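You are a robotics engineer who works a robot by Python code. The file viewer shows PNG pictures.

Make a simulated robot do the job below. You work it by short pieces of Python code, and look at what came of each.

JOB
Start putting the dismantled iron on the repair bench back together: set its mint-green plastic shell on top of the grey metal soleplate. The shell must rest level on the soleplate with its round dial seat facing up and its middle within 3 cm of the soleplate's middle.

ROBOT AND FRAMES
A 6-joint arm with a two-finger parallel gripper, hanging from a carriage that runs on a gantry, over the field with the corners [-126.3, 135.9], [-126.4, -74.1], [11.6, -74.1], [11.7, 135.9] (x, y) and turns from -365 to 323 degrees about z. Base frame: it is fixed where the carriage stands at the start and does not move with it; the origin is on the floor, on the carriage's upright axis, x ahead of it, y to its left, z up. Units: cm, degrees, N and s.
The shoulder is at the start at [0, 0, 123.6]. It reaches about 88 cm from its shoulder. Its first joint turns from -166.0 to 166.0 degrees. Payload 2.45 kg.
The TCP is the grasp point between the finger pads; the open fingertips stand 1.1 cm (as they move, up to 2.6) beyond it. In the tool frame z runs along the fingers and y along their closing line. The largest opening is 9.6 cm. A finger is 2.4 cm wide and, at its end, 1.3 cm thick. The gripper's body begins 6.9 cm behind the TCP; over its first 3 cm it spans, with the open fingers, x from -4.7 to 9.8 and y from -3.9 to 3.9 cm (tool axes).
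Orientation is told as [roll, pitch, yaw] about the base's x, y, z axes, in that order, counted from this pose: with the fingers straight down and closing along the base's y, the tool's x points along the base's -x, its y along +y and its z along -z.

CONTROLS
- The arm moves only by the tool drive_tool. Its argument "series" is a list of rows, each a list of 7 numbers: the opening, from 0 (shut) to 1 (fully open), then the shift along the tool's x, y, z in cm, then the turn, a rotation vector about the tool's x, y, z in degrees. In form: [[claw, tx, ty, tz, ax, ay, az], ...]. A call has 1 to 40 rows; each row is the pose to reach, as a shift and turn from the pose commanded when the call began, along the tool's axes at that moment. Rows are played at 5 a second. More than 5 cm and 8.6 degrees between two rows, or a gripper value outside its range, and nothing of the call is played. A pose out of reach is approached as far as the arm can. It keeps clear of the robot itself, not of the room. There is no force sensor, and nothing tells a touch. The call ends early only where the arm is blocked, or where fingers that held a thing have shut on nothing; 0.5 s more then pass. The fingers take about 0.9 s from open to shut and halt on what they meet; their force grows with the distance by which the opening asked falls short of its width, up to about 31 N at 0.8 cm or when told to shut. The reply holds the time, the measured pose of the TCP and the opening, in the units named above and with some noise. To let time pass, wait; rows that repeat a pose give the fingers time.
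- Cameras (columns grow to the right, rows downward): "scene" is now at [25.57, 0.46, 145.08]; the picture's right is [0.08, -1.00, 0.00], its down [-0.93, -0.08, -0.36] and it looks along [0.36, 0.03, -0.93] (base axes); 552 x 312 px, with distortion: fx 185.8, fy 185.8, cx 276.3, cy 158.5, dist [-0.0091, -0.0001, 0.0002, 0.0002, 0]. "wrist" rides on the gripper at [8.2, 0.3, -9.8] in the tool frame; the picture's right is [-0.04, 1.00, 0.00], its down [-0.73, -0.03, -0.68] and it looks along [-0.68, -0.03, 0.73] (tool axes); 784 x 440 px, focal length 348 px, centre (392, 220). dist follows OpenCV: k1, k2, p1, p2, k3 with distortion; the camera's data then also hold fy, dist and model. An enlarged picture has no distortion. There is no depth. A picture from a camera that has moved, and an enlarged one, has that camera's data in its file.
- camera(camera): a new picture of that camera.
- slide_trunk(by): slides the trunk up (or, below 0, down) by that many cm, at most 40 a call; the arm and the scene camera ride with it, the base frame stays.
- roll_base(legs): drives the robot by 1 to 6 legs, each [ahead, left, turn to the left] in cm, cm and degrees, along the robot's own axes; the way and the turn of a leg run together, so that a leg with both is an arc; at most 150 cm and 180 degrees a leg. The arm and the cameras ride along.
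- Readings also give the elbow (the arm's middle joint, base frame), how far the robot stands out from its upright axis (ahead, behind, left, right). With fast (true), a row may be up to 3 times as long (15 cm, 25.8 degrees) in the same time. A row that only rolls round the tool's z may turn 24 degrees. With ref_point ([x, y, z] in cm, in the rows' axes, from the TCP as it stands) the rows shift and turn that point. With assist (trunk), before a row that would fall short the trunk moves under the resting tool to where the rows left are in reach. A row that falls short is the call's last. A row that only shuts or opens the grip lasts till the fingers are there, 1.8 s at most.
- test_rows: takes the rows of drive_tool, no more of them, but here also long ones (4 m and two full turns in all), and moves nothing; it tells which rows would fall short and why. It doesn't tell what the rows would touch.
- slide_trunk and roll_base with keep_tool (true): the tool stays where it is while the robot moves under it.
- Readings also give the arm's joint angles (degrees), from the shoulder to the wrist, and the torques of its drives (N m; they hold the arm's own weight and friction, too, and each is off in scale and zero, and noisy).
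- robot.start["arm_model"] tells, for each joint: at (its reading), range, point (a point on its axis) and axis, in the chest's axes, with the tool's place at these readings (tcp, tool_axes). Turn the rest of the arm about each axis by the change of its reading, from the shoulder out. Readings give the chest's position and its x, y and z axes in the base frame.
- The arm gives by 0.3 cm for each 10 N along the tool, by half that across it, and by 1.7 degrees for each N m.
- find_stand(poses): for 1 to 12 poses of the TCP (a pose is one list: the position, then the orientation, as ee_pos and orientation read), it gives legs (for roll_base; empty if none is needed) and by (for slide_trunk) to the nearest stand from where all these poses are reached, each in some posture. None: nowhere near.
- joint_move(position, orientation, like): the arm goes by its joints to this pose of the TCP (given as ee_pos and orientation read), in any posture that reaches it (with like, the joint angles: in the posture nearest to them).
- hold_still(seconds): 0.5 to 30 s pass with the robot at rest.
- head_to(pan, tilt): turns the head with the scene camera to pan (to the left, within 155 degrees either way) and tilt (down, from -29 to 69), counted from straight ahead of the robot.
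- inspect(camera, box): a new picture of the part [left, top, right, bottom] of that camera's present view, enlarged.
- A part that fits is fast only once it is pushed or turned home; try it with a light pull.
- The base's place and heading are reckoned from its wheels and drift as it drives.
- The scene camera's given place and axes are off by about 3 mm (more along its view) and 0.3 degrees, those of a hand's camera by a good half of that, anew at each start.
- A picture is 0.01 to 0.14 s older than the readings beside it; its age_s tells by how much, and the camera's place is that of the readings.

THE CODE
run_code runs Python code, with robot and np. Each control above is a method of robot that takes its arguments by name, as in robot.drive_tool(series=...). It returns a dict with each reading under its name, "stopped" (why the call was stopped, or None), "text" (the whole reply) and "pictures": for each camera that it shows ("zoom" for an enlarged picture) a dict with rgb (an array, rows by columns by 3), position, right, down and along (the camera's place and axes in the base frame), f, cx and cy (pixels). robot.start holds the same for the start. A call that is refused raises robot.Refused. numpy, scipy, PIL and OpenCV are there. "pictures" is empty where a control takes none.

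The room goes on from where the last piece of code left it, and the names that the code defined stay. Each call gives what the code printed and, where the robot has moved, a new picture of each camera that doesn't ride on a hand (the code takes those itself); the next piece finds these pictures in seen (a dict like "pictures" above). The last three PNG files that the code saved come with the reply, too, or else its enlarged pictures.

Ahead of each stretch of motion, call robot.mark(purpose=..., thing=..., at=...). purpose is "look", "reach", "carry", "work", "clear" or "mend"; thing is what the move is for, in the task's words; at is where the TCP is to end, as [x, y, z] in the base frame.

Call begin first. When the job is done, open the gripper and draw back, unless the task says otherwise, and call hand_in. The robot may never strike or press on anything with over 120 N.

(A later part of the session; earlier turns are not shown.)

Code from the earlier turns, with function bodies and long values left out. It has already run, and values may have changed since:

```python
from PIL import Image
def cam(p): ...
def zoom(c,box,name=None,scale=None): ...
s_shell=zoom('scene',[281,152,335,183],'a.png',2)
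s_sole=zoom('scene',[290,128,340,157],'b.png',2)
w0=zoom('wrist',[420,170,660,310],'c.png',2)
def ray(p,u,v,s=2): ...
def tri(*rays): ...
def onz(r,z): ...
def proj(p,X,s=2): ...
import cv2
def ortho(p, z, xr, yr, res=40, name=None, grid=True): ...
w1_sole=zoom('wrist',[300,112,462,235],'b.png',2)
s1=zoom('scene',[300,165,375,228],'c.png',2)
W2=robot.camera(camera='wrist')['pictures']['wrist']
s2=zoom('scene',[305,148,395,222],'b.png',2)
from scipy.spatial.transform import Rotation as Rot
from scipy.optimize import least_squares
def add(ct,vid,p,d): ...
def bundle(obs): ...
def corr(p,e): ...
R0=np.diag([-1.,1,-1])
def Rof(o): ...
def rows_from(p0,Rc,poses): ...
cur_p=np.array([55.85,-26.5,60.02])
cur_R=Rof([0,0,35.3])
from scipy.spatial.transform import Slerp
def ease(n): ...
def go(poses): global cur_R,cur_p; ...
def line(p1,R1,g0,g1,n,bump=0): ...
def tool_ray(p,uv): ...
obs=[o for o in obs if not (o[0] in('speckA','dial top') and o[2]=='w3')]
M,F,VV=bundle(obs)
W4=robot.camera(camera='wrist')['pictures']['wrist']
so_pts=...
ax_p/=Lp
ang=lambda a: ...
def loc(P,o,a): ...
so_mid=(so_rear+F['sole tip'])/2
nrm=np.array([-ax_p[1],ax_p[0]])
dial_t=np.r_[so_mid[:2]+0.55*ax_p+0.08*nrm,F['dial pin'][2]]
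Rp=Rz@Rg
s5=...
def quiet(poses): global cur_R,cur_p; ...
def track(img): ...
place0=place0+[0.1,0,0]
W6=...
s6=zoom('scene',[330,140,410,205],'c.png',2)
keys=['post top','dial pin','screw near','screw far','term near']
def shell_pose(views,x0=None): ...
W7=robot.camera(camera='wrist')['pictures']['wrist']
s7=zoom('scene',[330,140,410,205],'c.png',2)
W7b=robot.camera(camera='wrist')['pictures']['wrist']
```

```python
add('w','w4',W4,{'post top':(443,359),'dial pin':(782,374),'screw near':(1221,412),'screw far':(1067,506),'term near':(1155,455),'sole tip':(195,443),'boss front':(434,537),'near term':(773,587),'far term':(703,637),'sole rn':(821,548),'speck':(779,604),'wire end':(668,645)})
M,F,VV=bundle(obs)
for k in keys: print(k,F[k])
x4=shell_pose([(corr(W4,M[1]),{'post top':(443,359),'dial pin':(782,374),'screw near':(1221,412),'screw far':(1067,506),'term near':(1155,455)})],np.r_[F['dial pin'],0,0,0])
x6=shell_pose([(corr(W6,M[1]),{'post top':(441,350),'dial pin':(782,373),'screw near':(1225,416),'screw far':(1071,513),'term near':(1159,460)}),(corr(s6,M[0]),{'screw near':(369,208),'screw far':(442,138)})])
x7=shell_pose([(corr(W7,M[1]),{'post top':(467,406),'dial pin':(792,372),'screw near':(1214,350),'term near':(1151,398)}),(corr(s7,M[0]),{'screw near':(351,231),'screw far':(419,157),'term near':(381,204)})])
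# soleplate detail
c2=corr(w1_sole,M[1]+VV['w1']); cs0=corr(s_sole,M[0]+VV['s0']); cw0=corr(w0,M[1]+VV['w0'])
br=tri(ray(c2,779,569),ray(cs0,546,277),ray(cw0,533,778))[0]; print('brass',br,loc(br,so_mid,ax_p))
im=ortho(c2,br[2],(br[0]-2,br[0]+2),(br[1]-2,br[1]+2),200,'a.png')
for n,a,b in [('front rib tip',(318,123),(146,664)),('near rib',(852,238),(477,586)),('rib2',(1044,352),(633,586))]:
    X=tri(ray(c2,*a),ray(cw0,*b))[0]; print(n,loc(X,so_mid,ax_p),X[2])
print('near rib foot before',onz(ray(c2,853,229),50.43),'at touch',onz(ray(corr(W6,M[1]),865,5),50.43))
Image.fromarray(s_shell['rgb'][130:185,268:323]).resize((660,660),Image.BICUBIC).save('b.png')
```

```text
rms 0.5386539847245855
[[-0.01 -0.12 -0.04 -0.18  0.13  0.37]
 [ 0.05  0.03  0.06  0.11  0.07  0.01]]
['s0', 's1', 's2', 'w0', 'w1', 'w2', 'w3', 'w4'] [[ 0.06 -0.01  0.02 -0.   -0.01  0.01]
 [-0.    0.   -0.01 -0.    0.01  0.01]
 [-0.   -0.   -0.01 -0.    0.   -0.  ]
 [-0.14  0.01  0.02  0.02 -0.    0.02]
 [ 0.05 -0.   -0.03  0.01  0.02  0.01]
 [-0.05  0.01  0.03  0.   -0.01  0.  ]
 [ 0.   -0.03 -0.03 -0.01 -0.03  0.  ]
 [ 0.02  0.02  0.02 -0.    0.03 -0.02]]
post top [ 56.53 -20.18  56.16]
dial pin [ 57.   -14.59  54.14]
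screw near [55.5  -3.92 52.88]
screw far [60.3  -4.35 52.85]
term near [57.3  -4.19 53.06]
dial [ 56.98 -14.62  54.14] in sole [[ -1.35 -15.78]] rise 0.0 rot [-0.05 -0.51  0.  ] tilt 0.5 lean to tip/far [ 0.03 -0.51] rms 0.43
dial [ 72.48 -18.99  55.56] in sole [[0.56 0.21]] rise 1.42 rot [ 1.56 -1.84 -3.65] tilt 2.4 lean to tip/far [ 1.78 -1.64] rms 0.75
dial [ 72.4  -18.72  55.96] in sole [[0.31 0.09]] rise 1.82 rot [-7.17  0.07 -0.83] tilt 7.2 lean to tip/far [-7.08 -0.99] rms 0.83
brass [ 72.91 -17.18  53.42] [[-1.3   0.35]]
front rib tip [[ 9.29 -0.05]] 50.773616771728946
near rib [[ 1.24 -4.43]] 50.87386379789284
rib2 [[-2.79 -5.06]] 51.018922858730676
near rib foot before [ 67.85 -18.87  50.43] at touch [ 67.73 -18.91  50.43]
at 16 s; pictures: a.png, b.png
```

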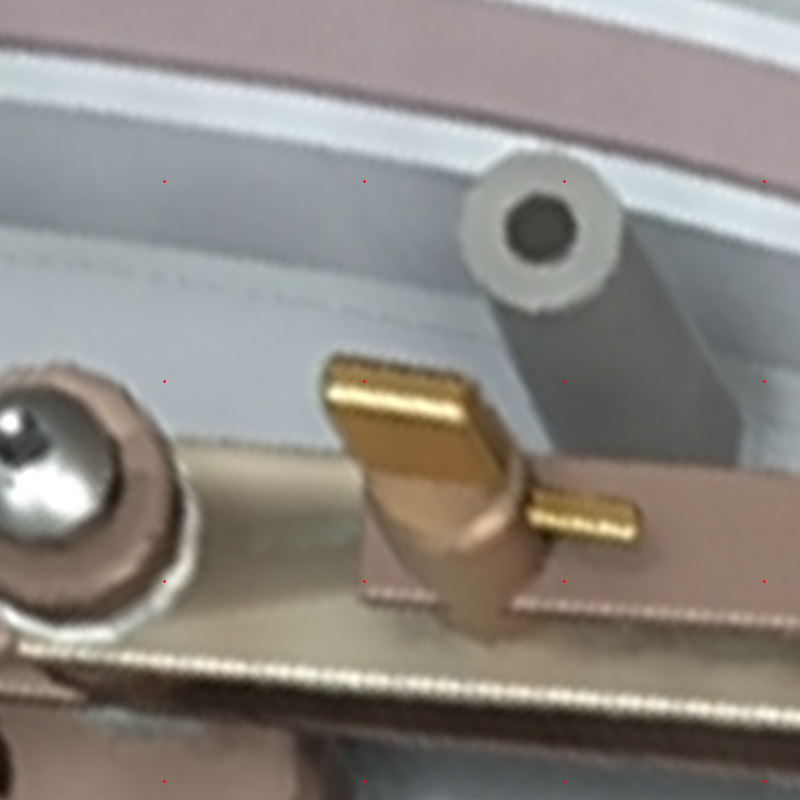

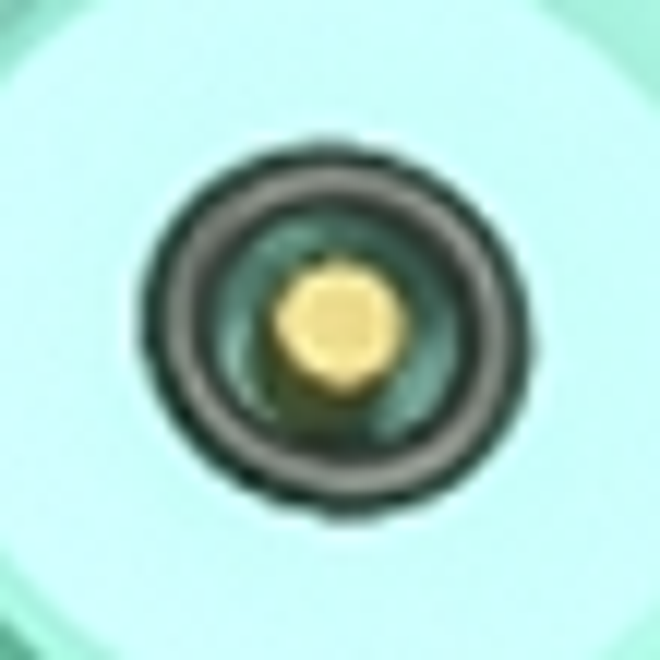

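```python
def T(R,p): A=np.eye(4); A[:3,:3]=R; A[:3,3]=p; return A
def Tcam(p):
    A=np.array([p['right'],p['down'],p['along']]).T; u,s,vt=np.linalg.svd(A); return T(u@vt,p['position'])
def Tx(x): return T(Rot.from_rotvec(x[3:],degrees=True).as_matrix(),x[:3])
inv=np.linalg.inv
D=Tx(x7)@inv(Tx(x4))@Tcam(W4)@inv(Tcam(W7))
G=D@T(cur_R,cur_p); gp=G[:3,3]+[0,0,0.06]; gR=G[:3,:3]
print(gp-cur_p,Rot.from_matrix(gR@R0).as_euler('xyz',degrees=True))
def place(s,t,h): return place0+np.r_[(s-0.5)*ax_p+(t-0.22)*nrm,h]
robot.mark(purpose="mend",thing="mint-green plastic shell",at=[float(a) for a in gp])
r8=go(line(gp,gR,0.6,0.5,3)+[(0.0,gp,gR)])
W8=robot.camera(camera='wrist')['pictures']['wrist']; d=track(W8['rgb']); print(d)
if 3.3<r8['gripper_width']<3.9 and np.abs(d).max()<9:
    robot.mark(purpose="mend",thing="mint-green plastic shell",at=[float(a) for a in place(-1.3,0.35,1.1)])
    sl=Slerp([0,1],Rot.from_matrix([gR,Rp]))
    poses=[(0,gp+[0,0,0.4],sl(0.3).as_matrix()),(0,place(0.2,0.2,2.7),sl(0.75).as_matrix()),(0,place(-0.5,0.3,2.8),Rp),(0,place(-1.15,0.35,2.6),Rp),(0,place(-1.3,0.35,2.1),Rp),(0,place(-1.3,0.35,1.55),Rp),(0,place(-1.3,0.35,1.15),Rp)]
    r9=go(poses)
    W9=robot.camera(camera='wrist')['pictures']['wrist']; print(track(W9['rgb']),np.array(r9['ee_pos'])-cur_p)
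    Image.fromarray(W9['rgb']).resize((1568,880),Image.BICUBIC).save('b.png')
Image.fromarray(W8['rgb']).resize((1568,880),Image.BICUBIC).save('a.png')
s9=zoom('scene',[330,140,410,205],'c.png',2)
```

```text
[ 0.    0.32 -0.08] [-6.48 -7.34 25.07]
None
time: 18.0
ee_pos: [72.07, -18.71, 57.0]
orientation: [-6.4, -7.5, 25.1]
gripper_width: 3.56
joint angles: [36.5, 42.7, 0.0, 50.3, -2.5, -83.4, -25.8]
joint torques: [-0.58, 26.11, -1.86, 9.46, 0.04, 0.51, 0.16]
elbow: [38.09, -17.03, 80.97]
joints allow a turn about the tool's z of: [190.0, -140.0]
trunk travel left (down, up): [-8.0, 52.2]
robot x, y, heading: [11.12, -16.53, 35.5]
stands out: [52.4, 9.8, 11.5, 40.5]
chest position: [11.31, -16.52, 104.56]
chest axes: [[0.816, 0.5781, 0.0], [-0.5781, 0.816, 0.0], [0.0, 0.0, 1.0]]
head pan, tilt: [4.7, 68.8]
[[ 3.4  2.4]
 [ 0.2 -0.2]
 [-2.2 -3. ]]
None
time: 19.9
ee_pos: [72.66, -17.3, 56.43]
orientation: [-0.1, -10.8, 21.5]
gripper_width: 3.48
joint angles: [37.6, 44.0, 0.0, 46.6, 4.3, -80.6, -24.1]
joint torques: [-1.8, 23.06, -1.73, 7.54, 0.37, 0.64, 0.1]
elbow: [38.36, -17.73, 81.6]
joints allow a turn about the tool's z of: [190.0, -140.0]
trunk travel left (down, up): [-8.0, 52.2]
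robot x, y, heading: [11.12, -16.54, 35.5]
stands out: [53.1, 9.7, 11.5, 40.9]
chest position: [11.34, -16.56, 104.57]
chest axes: [[0.816, 0.5781, 0.0], [-0.5781, 0.816, -0.0004], [-0.0002, 0.0003, 1.0]]
head pan, tilt: [4.7, 68.8]
[[-6.8 10.6]
 [ 0.4 -1.2]
 [10.4  0.6]] [ 0.12 -0.1   0.1 ]
c.png {'position': array([ 31.86,  -1.35, 126.07]), 'right': array([ 0.64, -0.77,  0.  ]), 'down': array([-0.71, -0.6 , -0.36]), 'along': array([ 0.28,  0.23, -0.93]), 'f': 893.7, 'cx': -176.5, 'cy': 89.6, 'age_s': 0.038} (315, 552, 3)
at 20 s; pictures: scene, b.png, a.png, c.png
```

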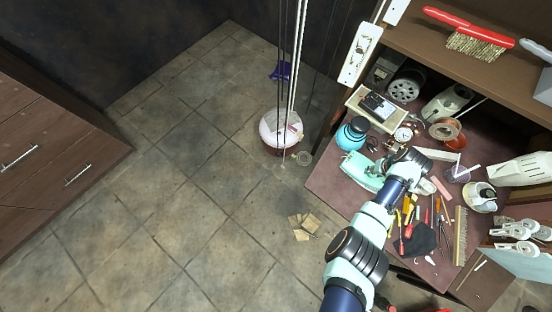

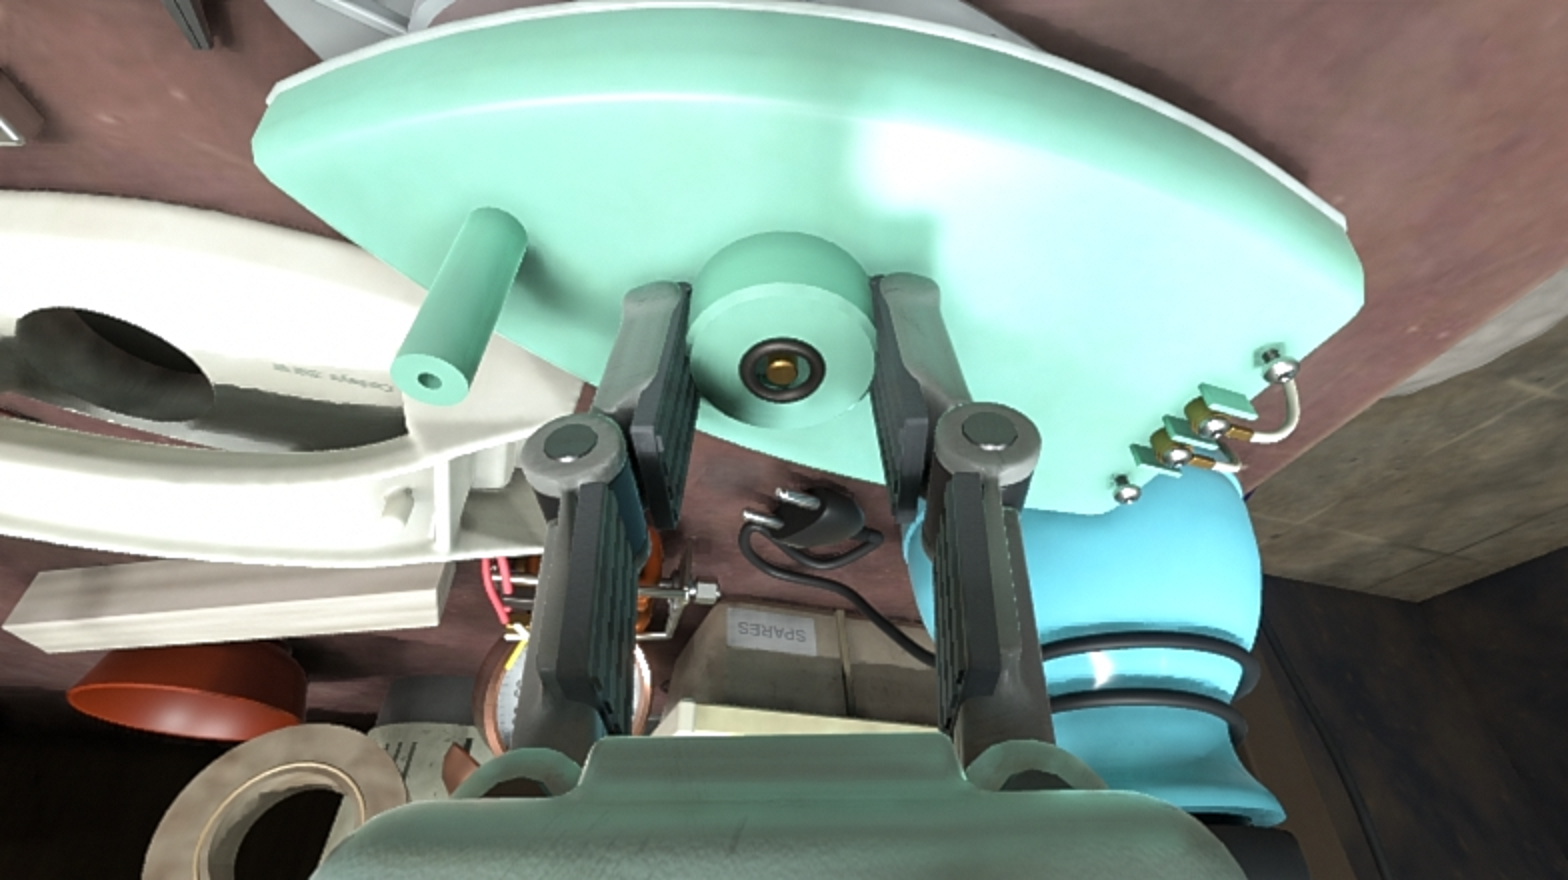

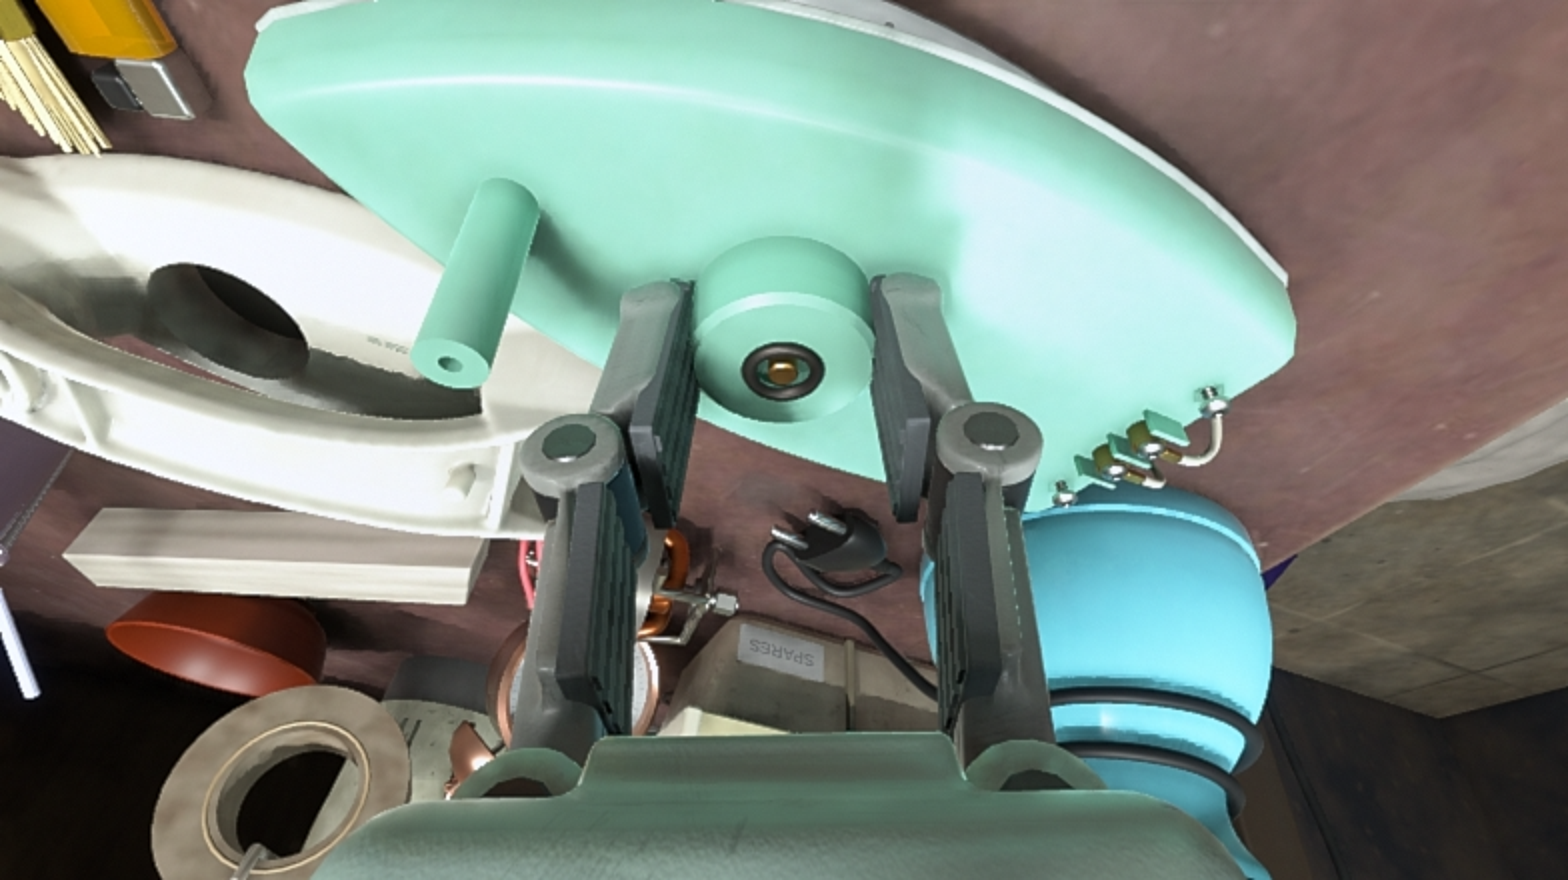

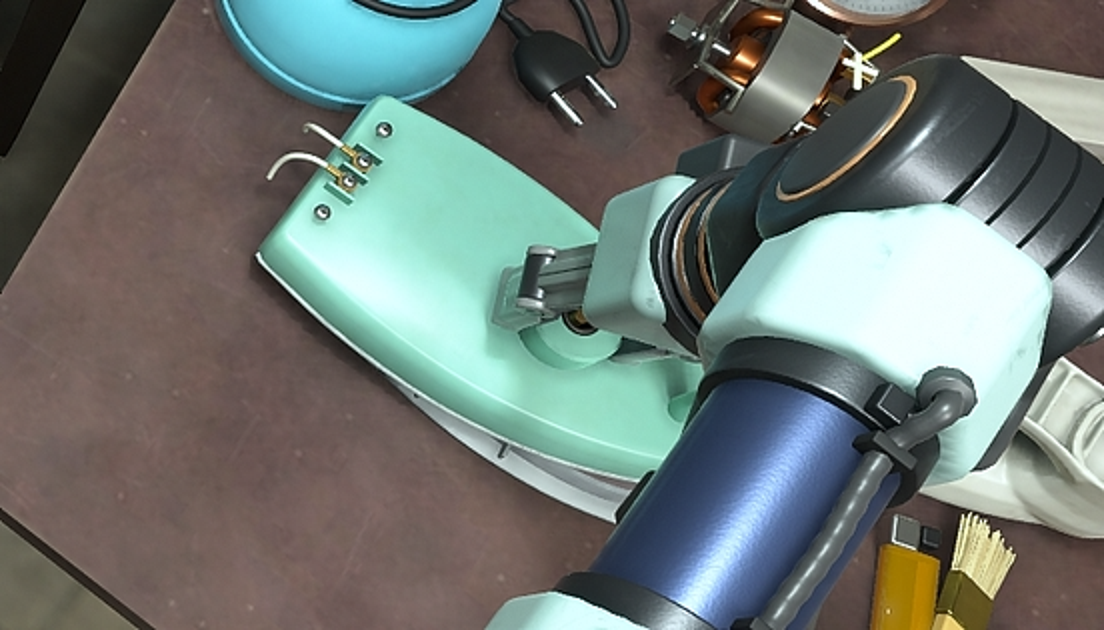

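```python
x8=shell_pose([(corr(W8,M[1]),{'post top':(450,363),'dial pin':(782,373),'screw near':(1214,406),'screw far':(1064,499),'term near':(1151,449)})])
x9=shell_pose([(corr(W9,M[1]),{'post top':(429,380),'dial pin':(780,372),'screw near':(1282,370),'screw far':(1128,493),'term near':(1213,427)}),(corr(s9,M[0]),{'screw near':(322,212),'screw far':(384,130),'term near':(348,181)})])
cs9=corr(s9,M[0]); cs5=corr(s5,M[0])
print(onz(ray(cs9,499,457),50.43),onz(ray(cs5,501,457),50.43))
c9=corr(W9,M[1])
im=np.array(Image.fromarray(W9['rgb']).resize((1568,880),Image.BICUBIC))
for X in so_pts: cv2.circle(im,tuple(np.round(proj(c9,X)).astype(int)),3,(255,0,0),-1)
Image.fromarray(im[:300]).save('a.png')
zoom('wrist',[110,0,330,90],'b.png',1);s9b=zoom('scene',[334,148,385,198],'c.png',2)
```

```text
dial [ 72.54 -18.69  55.99] in sole [[0.26 0.22]] rise 1.85 rot [-7.64  0.34 -0.72] tilt 7.6 lean to tip/far [-7.58 -0.8 ] rms 0.38
dial [ 72.77 -17.38  55.6 ] in sole [[-1.07  0.25]] rise 1.47 rot [ 1.39 -3.26  5.17] tilt 3.5 lean to tip/far [ 2.01 -2.92] rms 1.0
[ 67.84 -18.9   50.43] [ 67.85 -18.91  50.43]
b.png {'position': array([ 63.4 , -20.69,  64.54]), 'right': array([-0.33,  0.94,  0.01]), 'down': array([0.56, 0.19, 0.8 ]), 'along': array([ 0.76,  0.27, -0.59]), 'f': 1239.9, 'cx': 1004.9, 'cy': 784.0, 'age_s': 0.043} (440, 784, 3)
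c.png {'position': array([ 31.86,  -1.35, 126.07]), 'right': array([ 0.64, -0.77,  0.  ]), 'down': array([-0.71, -0.6 , -0.36]), 'along': array([ 0.28,  0.23, -0.93]), 'f': 1164.8, 'cx': -247.0, 'cy': 65.9, 'age_s': 0.038} (315, 552, 3)
at 20 s; pictures: a.png, b.png, c.png
```

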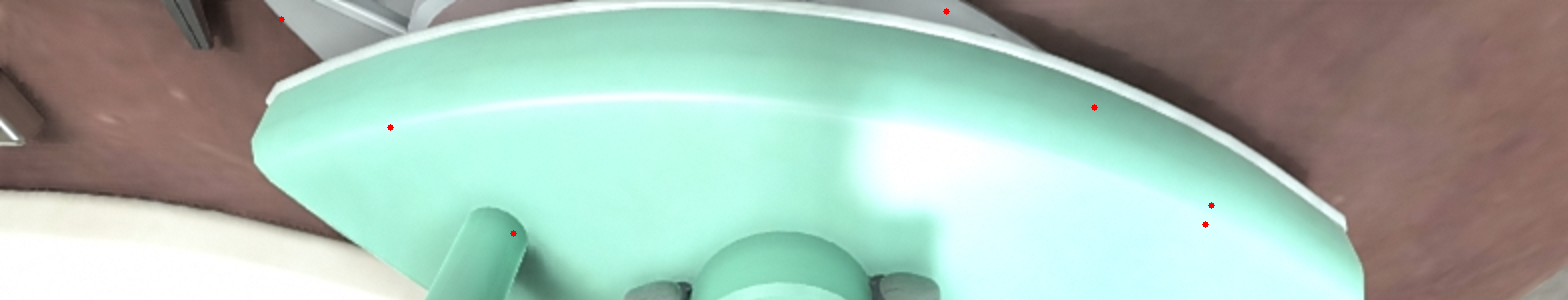

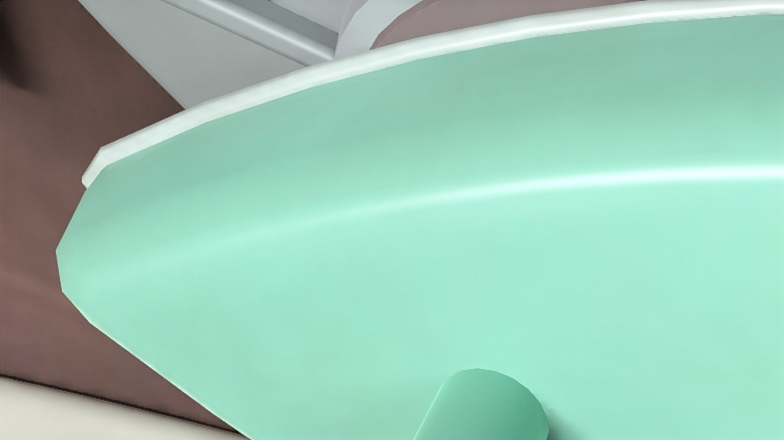

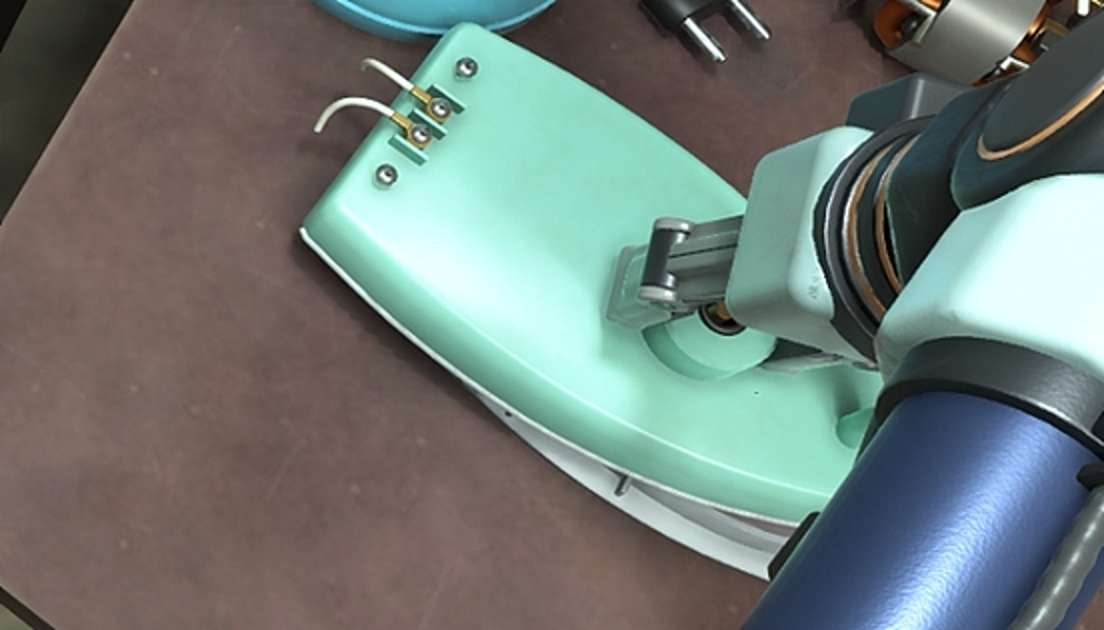

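```python
cs1=corr(s1,M[0]+VV['s1']); cs2=corr(s2,M[0]+VV['s2']); cW2=corr(W2,M[1]+VV['w2'])
for n,rs in [('handle corner',[ray(c2,495,554),ray(cs0,661,175),ray(cw0,361,790),ray(cW2,638,611)]),('handle tab',[ray(c2,513,598),ray(cs0,650,158),ray(cw0,383,820)]),('handle low',[ray(c2,355,492),ray(cs0,775,181),ray(cw0,228,792)]),('plier nose',[ray(c2,207,179),ray(cs0,977,357),ray(cw0,101,711)])]:
    X,e=tri(*rs); print(n,X,loc(X,so_mid,ax_p),np.round(e,2))
# did anything shift? compare scene enlargements before / after
g=lambda p: cv2.cvtColor(p['rgb'],cv2.COLOR_RGB2GRAY).astype(np.float32)
for n,(x0,y0,x1,y1) in {'blue':(104,6,160,48),'plug':(255,10,315,66),'motor':(332,6,400,50),'bench edge':(8,60,60,140)}.items():
    m=cv2.matchTemplate(g(s9)[y0-5:y1+5,x0-5:x1+5],g(s7)[y0:y1,x0:x1],cv2.TM_CCOEFF_NORMED); m=cv2.resize(m,None,fx=9,fy=9,interpolation=cv2.INTER_CUBIC)
    j,i=np.unravel_index(m.argmax(),m.shape); print(n,round((i-4)/9-5,1),round((j-4)/9-5,1),'px (1 px = 0.1 cm)')
for uv in [(300,90),(350,106),(400,104),(450,82)]: print('blue foot',loc(onz(ray(corr(s7,M[0]),*uv),50.6),so_mid,ax_p))
```

```text
handle corner [ 77.76 -20.81  50.26] [[1.54 5.71]] [0.05 0.01 0.06 0.08]
handle tab [ 77.62 -20.3   51.43] [[1.06 5.5 ]] [0.02 0.04 0.05]
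handle low [ 78.12 -24.07  49.91] [[4.7  6.57]] [0.44 0.18 0.59]
plier nose [ 72.73 -28.74  50.94] [[10.16  1.97]] [0.03 0.02 0.02]
blue -0.6 0.0 px (1 px = 0.1 cm)
plug -0.7 0.0 px (1 px = 0.1 cm)
motor -0.8 0.0 px (1 px = 0.1 cm)
bench edge -1.0 0.6 px (1 px = 0.1 cm)
blue foot [[-15.87   2.15]]
blue foot [[-13.81   3.27]]
blue foot [[-12.35   5.07]]
blue foot [[-11.54   7.66]]
at 20 s; pictures: none, as the robot has not moved
```

```python
def shell_T(s,t,h): return T(Rot.from_euler('z',-3.75,degrees=True).as_matrix()@Rot.from_rotvec([0,-0.4,0],degrees=True).as_matrix(),np.r_[so_mid[:2]+s*ax_p+t*nrm,F['dial pin'][2]+h])
# camera relative to the commanded hand pose when hanging free
HC=inv(T(Rp,place0+[0,0,2.0]))@Tcam(W7)
def hand_for(Ts,x,Wp): return Ts@inv(Tx(x))@Tcam(Wp)@inv(HC)
H=hand_for(shell_T(1.4,0.27,2.2),x9,W9)
print(H[:3,3],Rot.from_matrix(H[:3,:3]@R0).as_euler('xyz',degrees=True))
sl=Slerp([0,1],Rot.from_matrix([cur_R,H[:3,:3]]))
poses=[]
for a,b,z in [(0.05,0,0.6),(0.25,0.03,1.1),(0.5,0.2,1.3),(0.75,0.5,1.3),(0.93,0.83,1.15),(1,1,None)]:
    p=cur_p+(H[:3,3]-cur_p)*a
    if z is not None: p[2]=cur_p[2]+z
    poses.append((0,p,sl(b).as_matrix()))
t=robot.test_rows(series=rows_from(cur_p,cur_R,poses)); print(t['text'])
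robot.mark(purpose="mend",thing="mint-green plastic shell",at=[float(a) for a in H[:3,3]-[0,0,0.7]])
r10=go(poses)
W10=robot.camera(camera='wrist')['pictures']['wrist']
Image.fromarray(W10['rgb']).resize((1568,880),Image.BICUBIC).save('a.png')
s10=zoom('scene',[330,140,410,205],'c.png',2)
```

```text
[ 72.38 -19.74  57.28] [-0.45 -7.64 12.4 ]
every row is in reach
None
time: 21.5
ee_pos: [72.52, -19.82, 57.1]
orientation: [-0.3, -7.7, 12.6]
gripper_width: 3.48
joint angles: [39.1, 46.0, 0.0, 44.3, 1.8, -82.8, -16.4]
joint torques: [-0.82, 28.12, -1.4, 10.29, 0.06, 0.44, 0.16]
elbow: [39.22, -18.46, 82.58]
joints allow a turn about the tool's z of: [180.0, -150.0]
trunk travel left (down, up): [-8.0, 52.2]
robot x, y, heading: [11.12, -16.53, 35.5]
stands out: [52.0, 9.7, 11.5, 42.6]
chest position: [11.3, -16.52, 104.56]
chest axes: [[0.816, 0.5781, -0.0001], [-0.5781, 0.816, 0.0001], [0.0001, 0.0, 1.0]]
head pan, tilt: [4.7, 68.8]
c.png {'position': array([ 31.84,  -1.32, 126.06]), 'right': array([ 0.64, -0.77, -0.  ]), 'down': array([-0.71, -0.6 , -0.36]), 'along': array([ 0.28,  0.23, -0.93]), 'f': 893.7, 'cx': -176.5, 'cy': 89.6, 'age_s': 0.017} (315, 552, 3)
at 22 s; pictures: scene, a.png, c.png
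```

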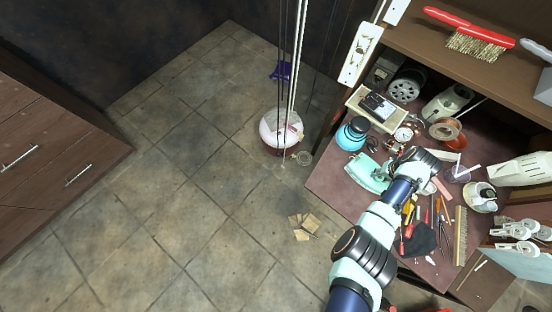

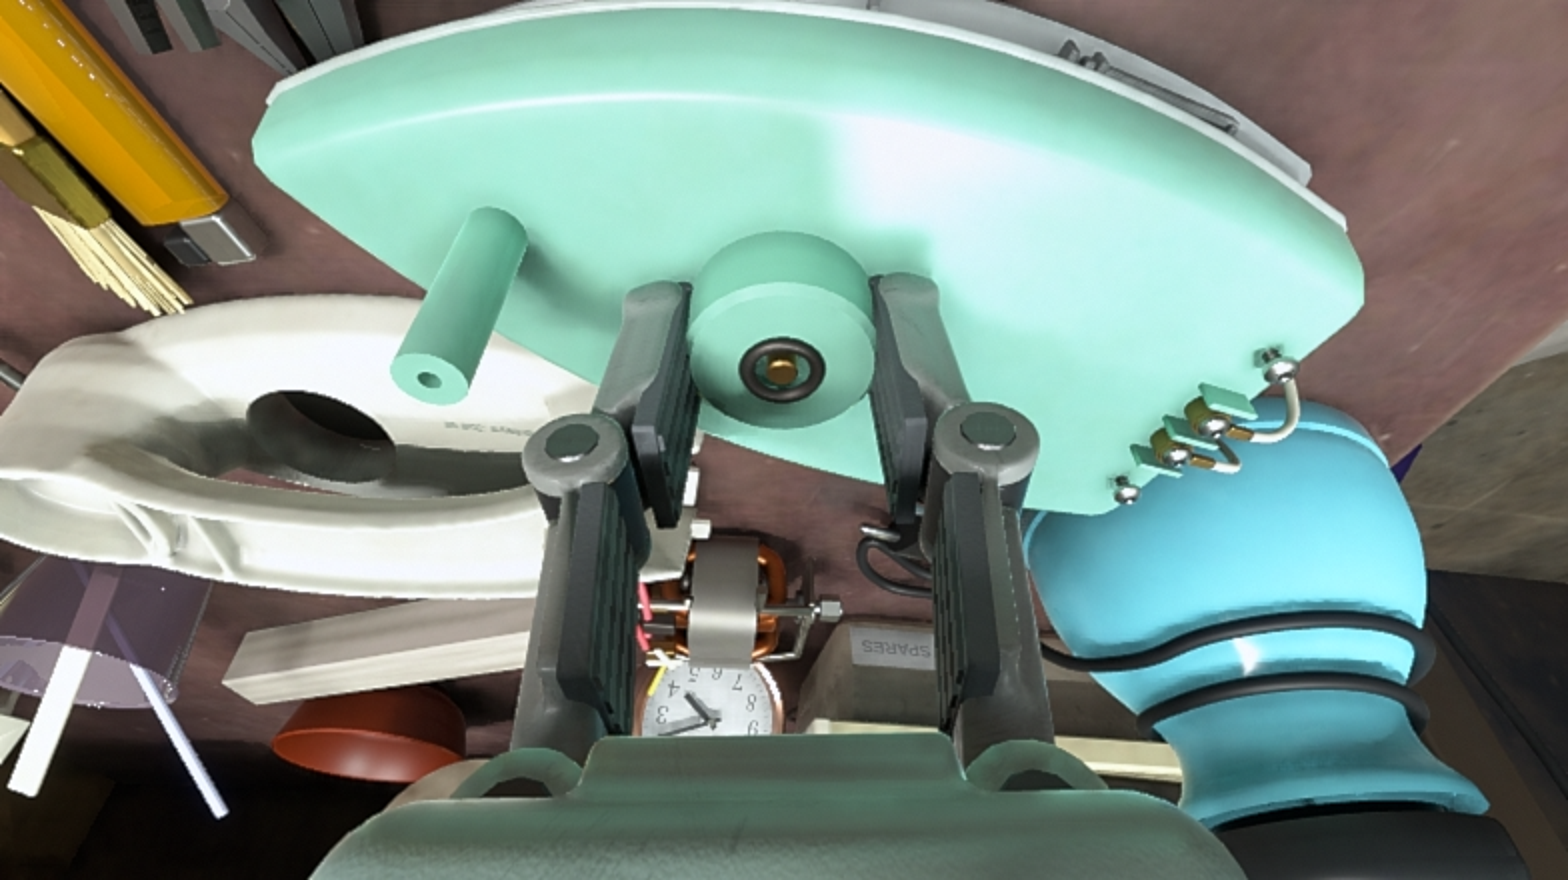

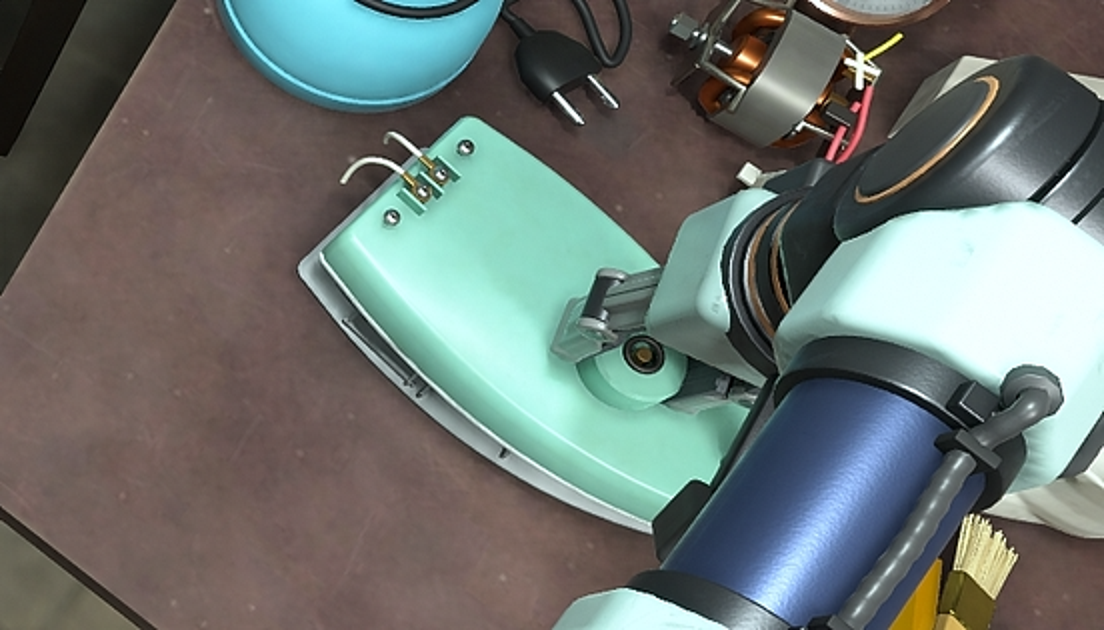

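```python
f10={'post top':(429,380),'dial pin':(780,372),'screw near':(1282,370),'screw far':(1128,493),'term near':(1213,427)}
x10=shell_pose([(corr(W10,M[1]),f10),(corr(s10,M[0]),{'screw near':(392,218),'screw far':(466,147),'term near':(423,193),'dial pin':(644,354)})])
print('sole rn now',onz(ray(corr(s10,M[0]),298,270),50.43),F['sole rn'])
def follow(Wa,fa,Wb,rad=14):
    ga=cv2.cvtColor(Wa['rgb'],cv2.COLOR_RGB2GRAY); gb=cv2.cvtColor(Wb['rgb'],cv2.COLOR_RGB2GRAY); out={}
    for k,(U,Vv) in fa.items():
        u,v=U//2,Vv//2; h=16 if k=='dial pin' else 7
        m=cv2.matchTemplate(gb[v-h-rad:v+h+rad+1,u-h-rad:u+h+rad+1],ga[v-h:v+h+1,u-h:u+h+1],cv2.TM_CCOEFF_NORMED); m=cv2.resize(m,None,fx=5,fy=5,interpolation=cv2.INTER_CUBIC)
        j,i=np.unravel_index(m.argmax(),m.shape); out[k]=(round(U+2*((i-2)/5-rad),1),round(Vv+2*((j-2)/5-rad),1))
    return out
st=loc(x10[:3],so_mid,ax_p)[0]; rise=x10[2]-F['dial pin'][2]
tgt=cur_p+np.r_[(1.4-st[0])*ax_p+(0.3-st[1])*nrm,1.42-rise]; print(tgt-cur_p)
robot.mark(purpose="mend",thing="mint-green plastic shell",at=[float(a) for a in tgt])
r11=go(line(tgt,cur_R,0,0,3))
W11=robot.camera(camera='wrist')['pictures']['wrist']; f11=follow(W10,f10,W11); print(f11)
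x11=shell_pose([(corr(W11,M[1]),f11)])
Image.fromarray(W11['rgb']).resize((1568,880),Image.BICUBIC).save('a.png')
s11=zoom('scene',[330,140,410,205],'c.png',2)
```

```text
dial [ 72.52 -19.88  56.4 ] in sole [[1.44 0.39]] rise 2.26 rot [-0.03 -0.49 -3.99] tilt 0.5 lean to tip/far [ 0.03 -0.49] rms 1.71
sole rn now [69.49 -7.69 50.43] [69.5  -7.66 50.46]
[-0.09  0.05 -0.84]
None
time: 22.4
ee_pos: [72.34, -19.78, 56.5]
orientation: [-0.3, -7.7, 12.5]
gripper_width: 3.48
joint angles: [39.1, 45.8, 0.0, 43.4, 1.9, -81.7, -16.4]
joint torques: [-0.11, 26.39, -1.98, 9.32, -0.03, 0.37, 0.16]
elbow: [39.19, -18.19, 82.45]
joints allow a turn about the tool's z of: [180.0, -150.0]
trunk travel left (down, up): [-8.0, 52.2]
robot x, y, heading: [11.12, -16.53, 35.5]
stands out: [51.9, 9.7, 11.5, 42.4]
chest position: [11.31, -16.51, 104.56]
chest axes: [[0.8159, 0.5781, 0.0001], [-0.5781, 0.8159, 0.0001], [0.0, -0.0001, 1.0]]
head pan, tilt: [4.7, 68.8]
{'post top': (np.float64(428.6), np.float64(379.6)), 'dial pin': (np.float64(780.0), np.float64(372.0)), 'screw near': (np.float64(1282.4), np.float64(370.0)), 'screw far': (np.float64(1128.4), np.float64(493.4)), 'term near': (np.float64(1213.4), np.float64(427.0))}
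dial [ 72.33 -19.73  55.61] in sole [[1.32 0.18]] rise 1.47 rot [ 0.38 -0.48 -3.67] tilt 0.6 lean to tip/far [ 0.43 -0.43] rms 0.73
c.png {'position': array([ 31.85,  -1.31, 126.07]), 'right': array([ 0.64, -0.77, -0.  ]), 'down': array([-0.71, -0.6 , -0.36]), 'along': array([ 0.28,  0.23, -0.93]), 'f': 893.7, 'cx': -176.5, 'cy': 89.6, 'age_s': 0.049} (315, 552, 3)
at 22 s; pictures: scene, a.png, c.png
```

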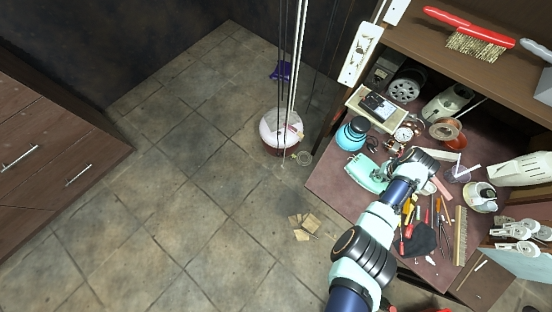

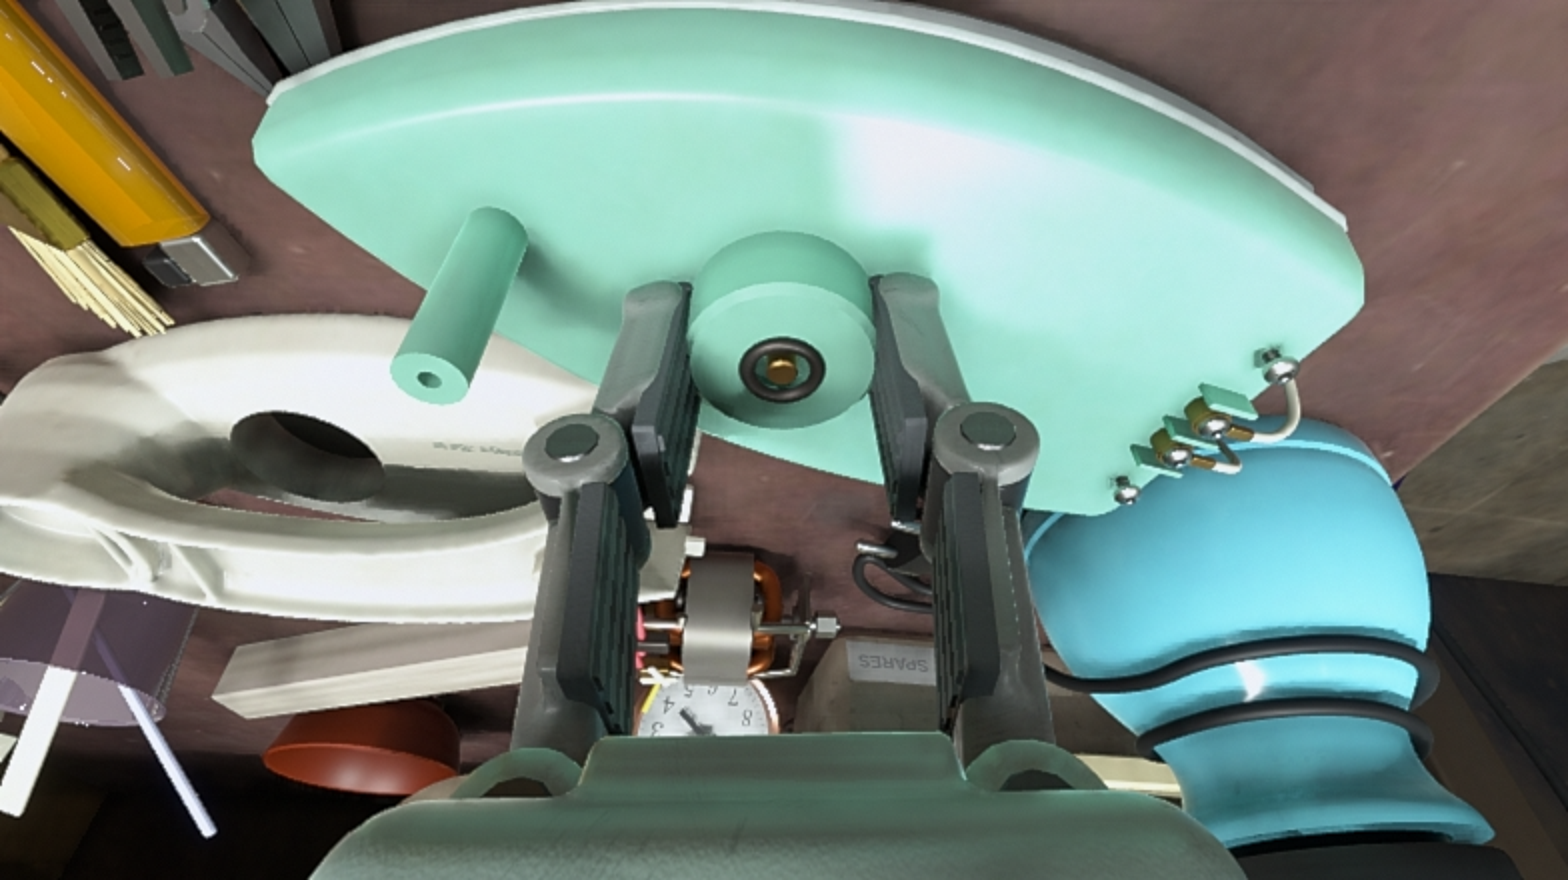

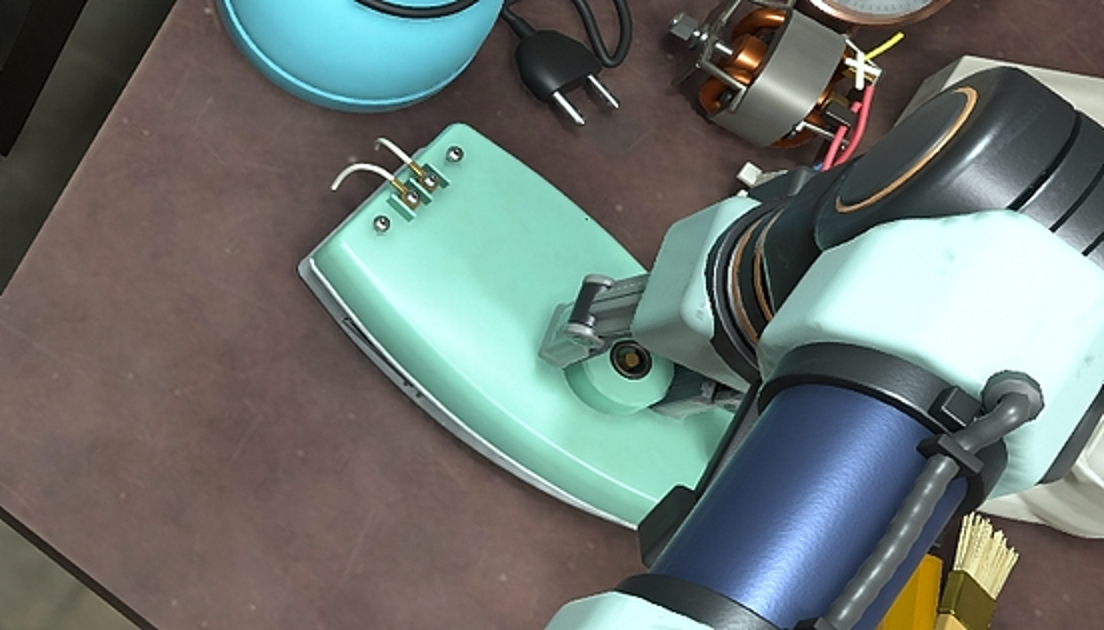

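```python
robot.mark(purpose="clear",thing="mint-green plastic shell",at=[float(a) for a in cur_p])
r12=go([(0.36,cur_p,cur_R),(0.41,cur_p,cur_R),(0.5,cur_p,cur_R)])
W12=robot.camera(camera='wrist')['pictures']['wrist']; f12=follow(W10,f10,W12,30); print(f12)
x12=shell_pose([(corr(W12,M[1]),f12)])
Image.fromarray(W12['rgb']).resize((1568,880),Image.BICUBIC).save('a.png')
w12=zoom('wrist',[270,100,520,230],'b.png',1)
s12=zoom('scene',[330,140,410,205],'c.png',2)
```

```text
None
time: 23.6
ee_pos: [72.28, -19.75, 56.35]
orientation: [-0.3, -7.7, 12.5]
gripper_width: 4.78
joint angles: [39.0, 46.0, 0.0, 42.9, 1.8, -81.5, -16.4]
joint torques: [-0.74, 26.78, -2.07, 9.46, 0.1, 0.42, 0.13]
elbow: [39.15, -18.06, 82.57]
joints allow a turn about the tool's z of: [180.0, -150.0]
trunk travel left (down, up): [-8.0, 52.2]
robot x, y, heading: [11.12, -16.53, 35.5]
stands out: [51.9, 9.7, 11.5, 42.5]
chest position: [11.32, -16.52, 104.56]
chest axes: [[0.816, 0.5781, 0.0], [-0.5781, 0.816, 0.0], [0.0, 0.0, 1.0]]
head pan, tilt: [4.7, 68.8]
{'post top': (np.float64(425.8), np.float64(355.6)), 'dial pin': (np.float64(785.2), np.float64(361.6)), 'screw near': (np.float64(1221.2), np.float64(424.8)), 'screw far': (np.float64(1139.6), np.float64(505.0)), 'term near': (np.float64(1185.8), np.float64(459.8))}
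dial [ 72.61 -19.82  55.1 ] in sole [[1.36 0.47]] rise 0.96 rot [ 3.23 -1.23 -6.62] tilt 3.5 lean to tip/far [ 3.33 -0.91] rms 18.3
b.png {'position': array([ 62.92, -21.39,  65.02]), 'right': array([-0.18,  0.98,  0.  ]), 'down': array([0.63, 0.11, 0.77]), 'along': array([ 0.76,  0.14, -0.64]), 'f': 1091.1, 'cx': 382.6, 'cy': 392.5, 'age_s': 0.017} (440, 784, 3)
c.png {'position': array([ 31.85,  -1.32, 126.06]), 'right': array([ 0.64, -0.77,  0.  ]), 'down': array([-0.71, -0.6 , -0.36]), 'along': array([ 0.28,  0.23, -0.93]), 'f': 893.7, 'cx': -176.5, 'cy': 89.6, 'age_s': 0.046} (315, 552, 3)
at 24 s; pictures: scene, a.png, b.png, c.png
```

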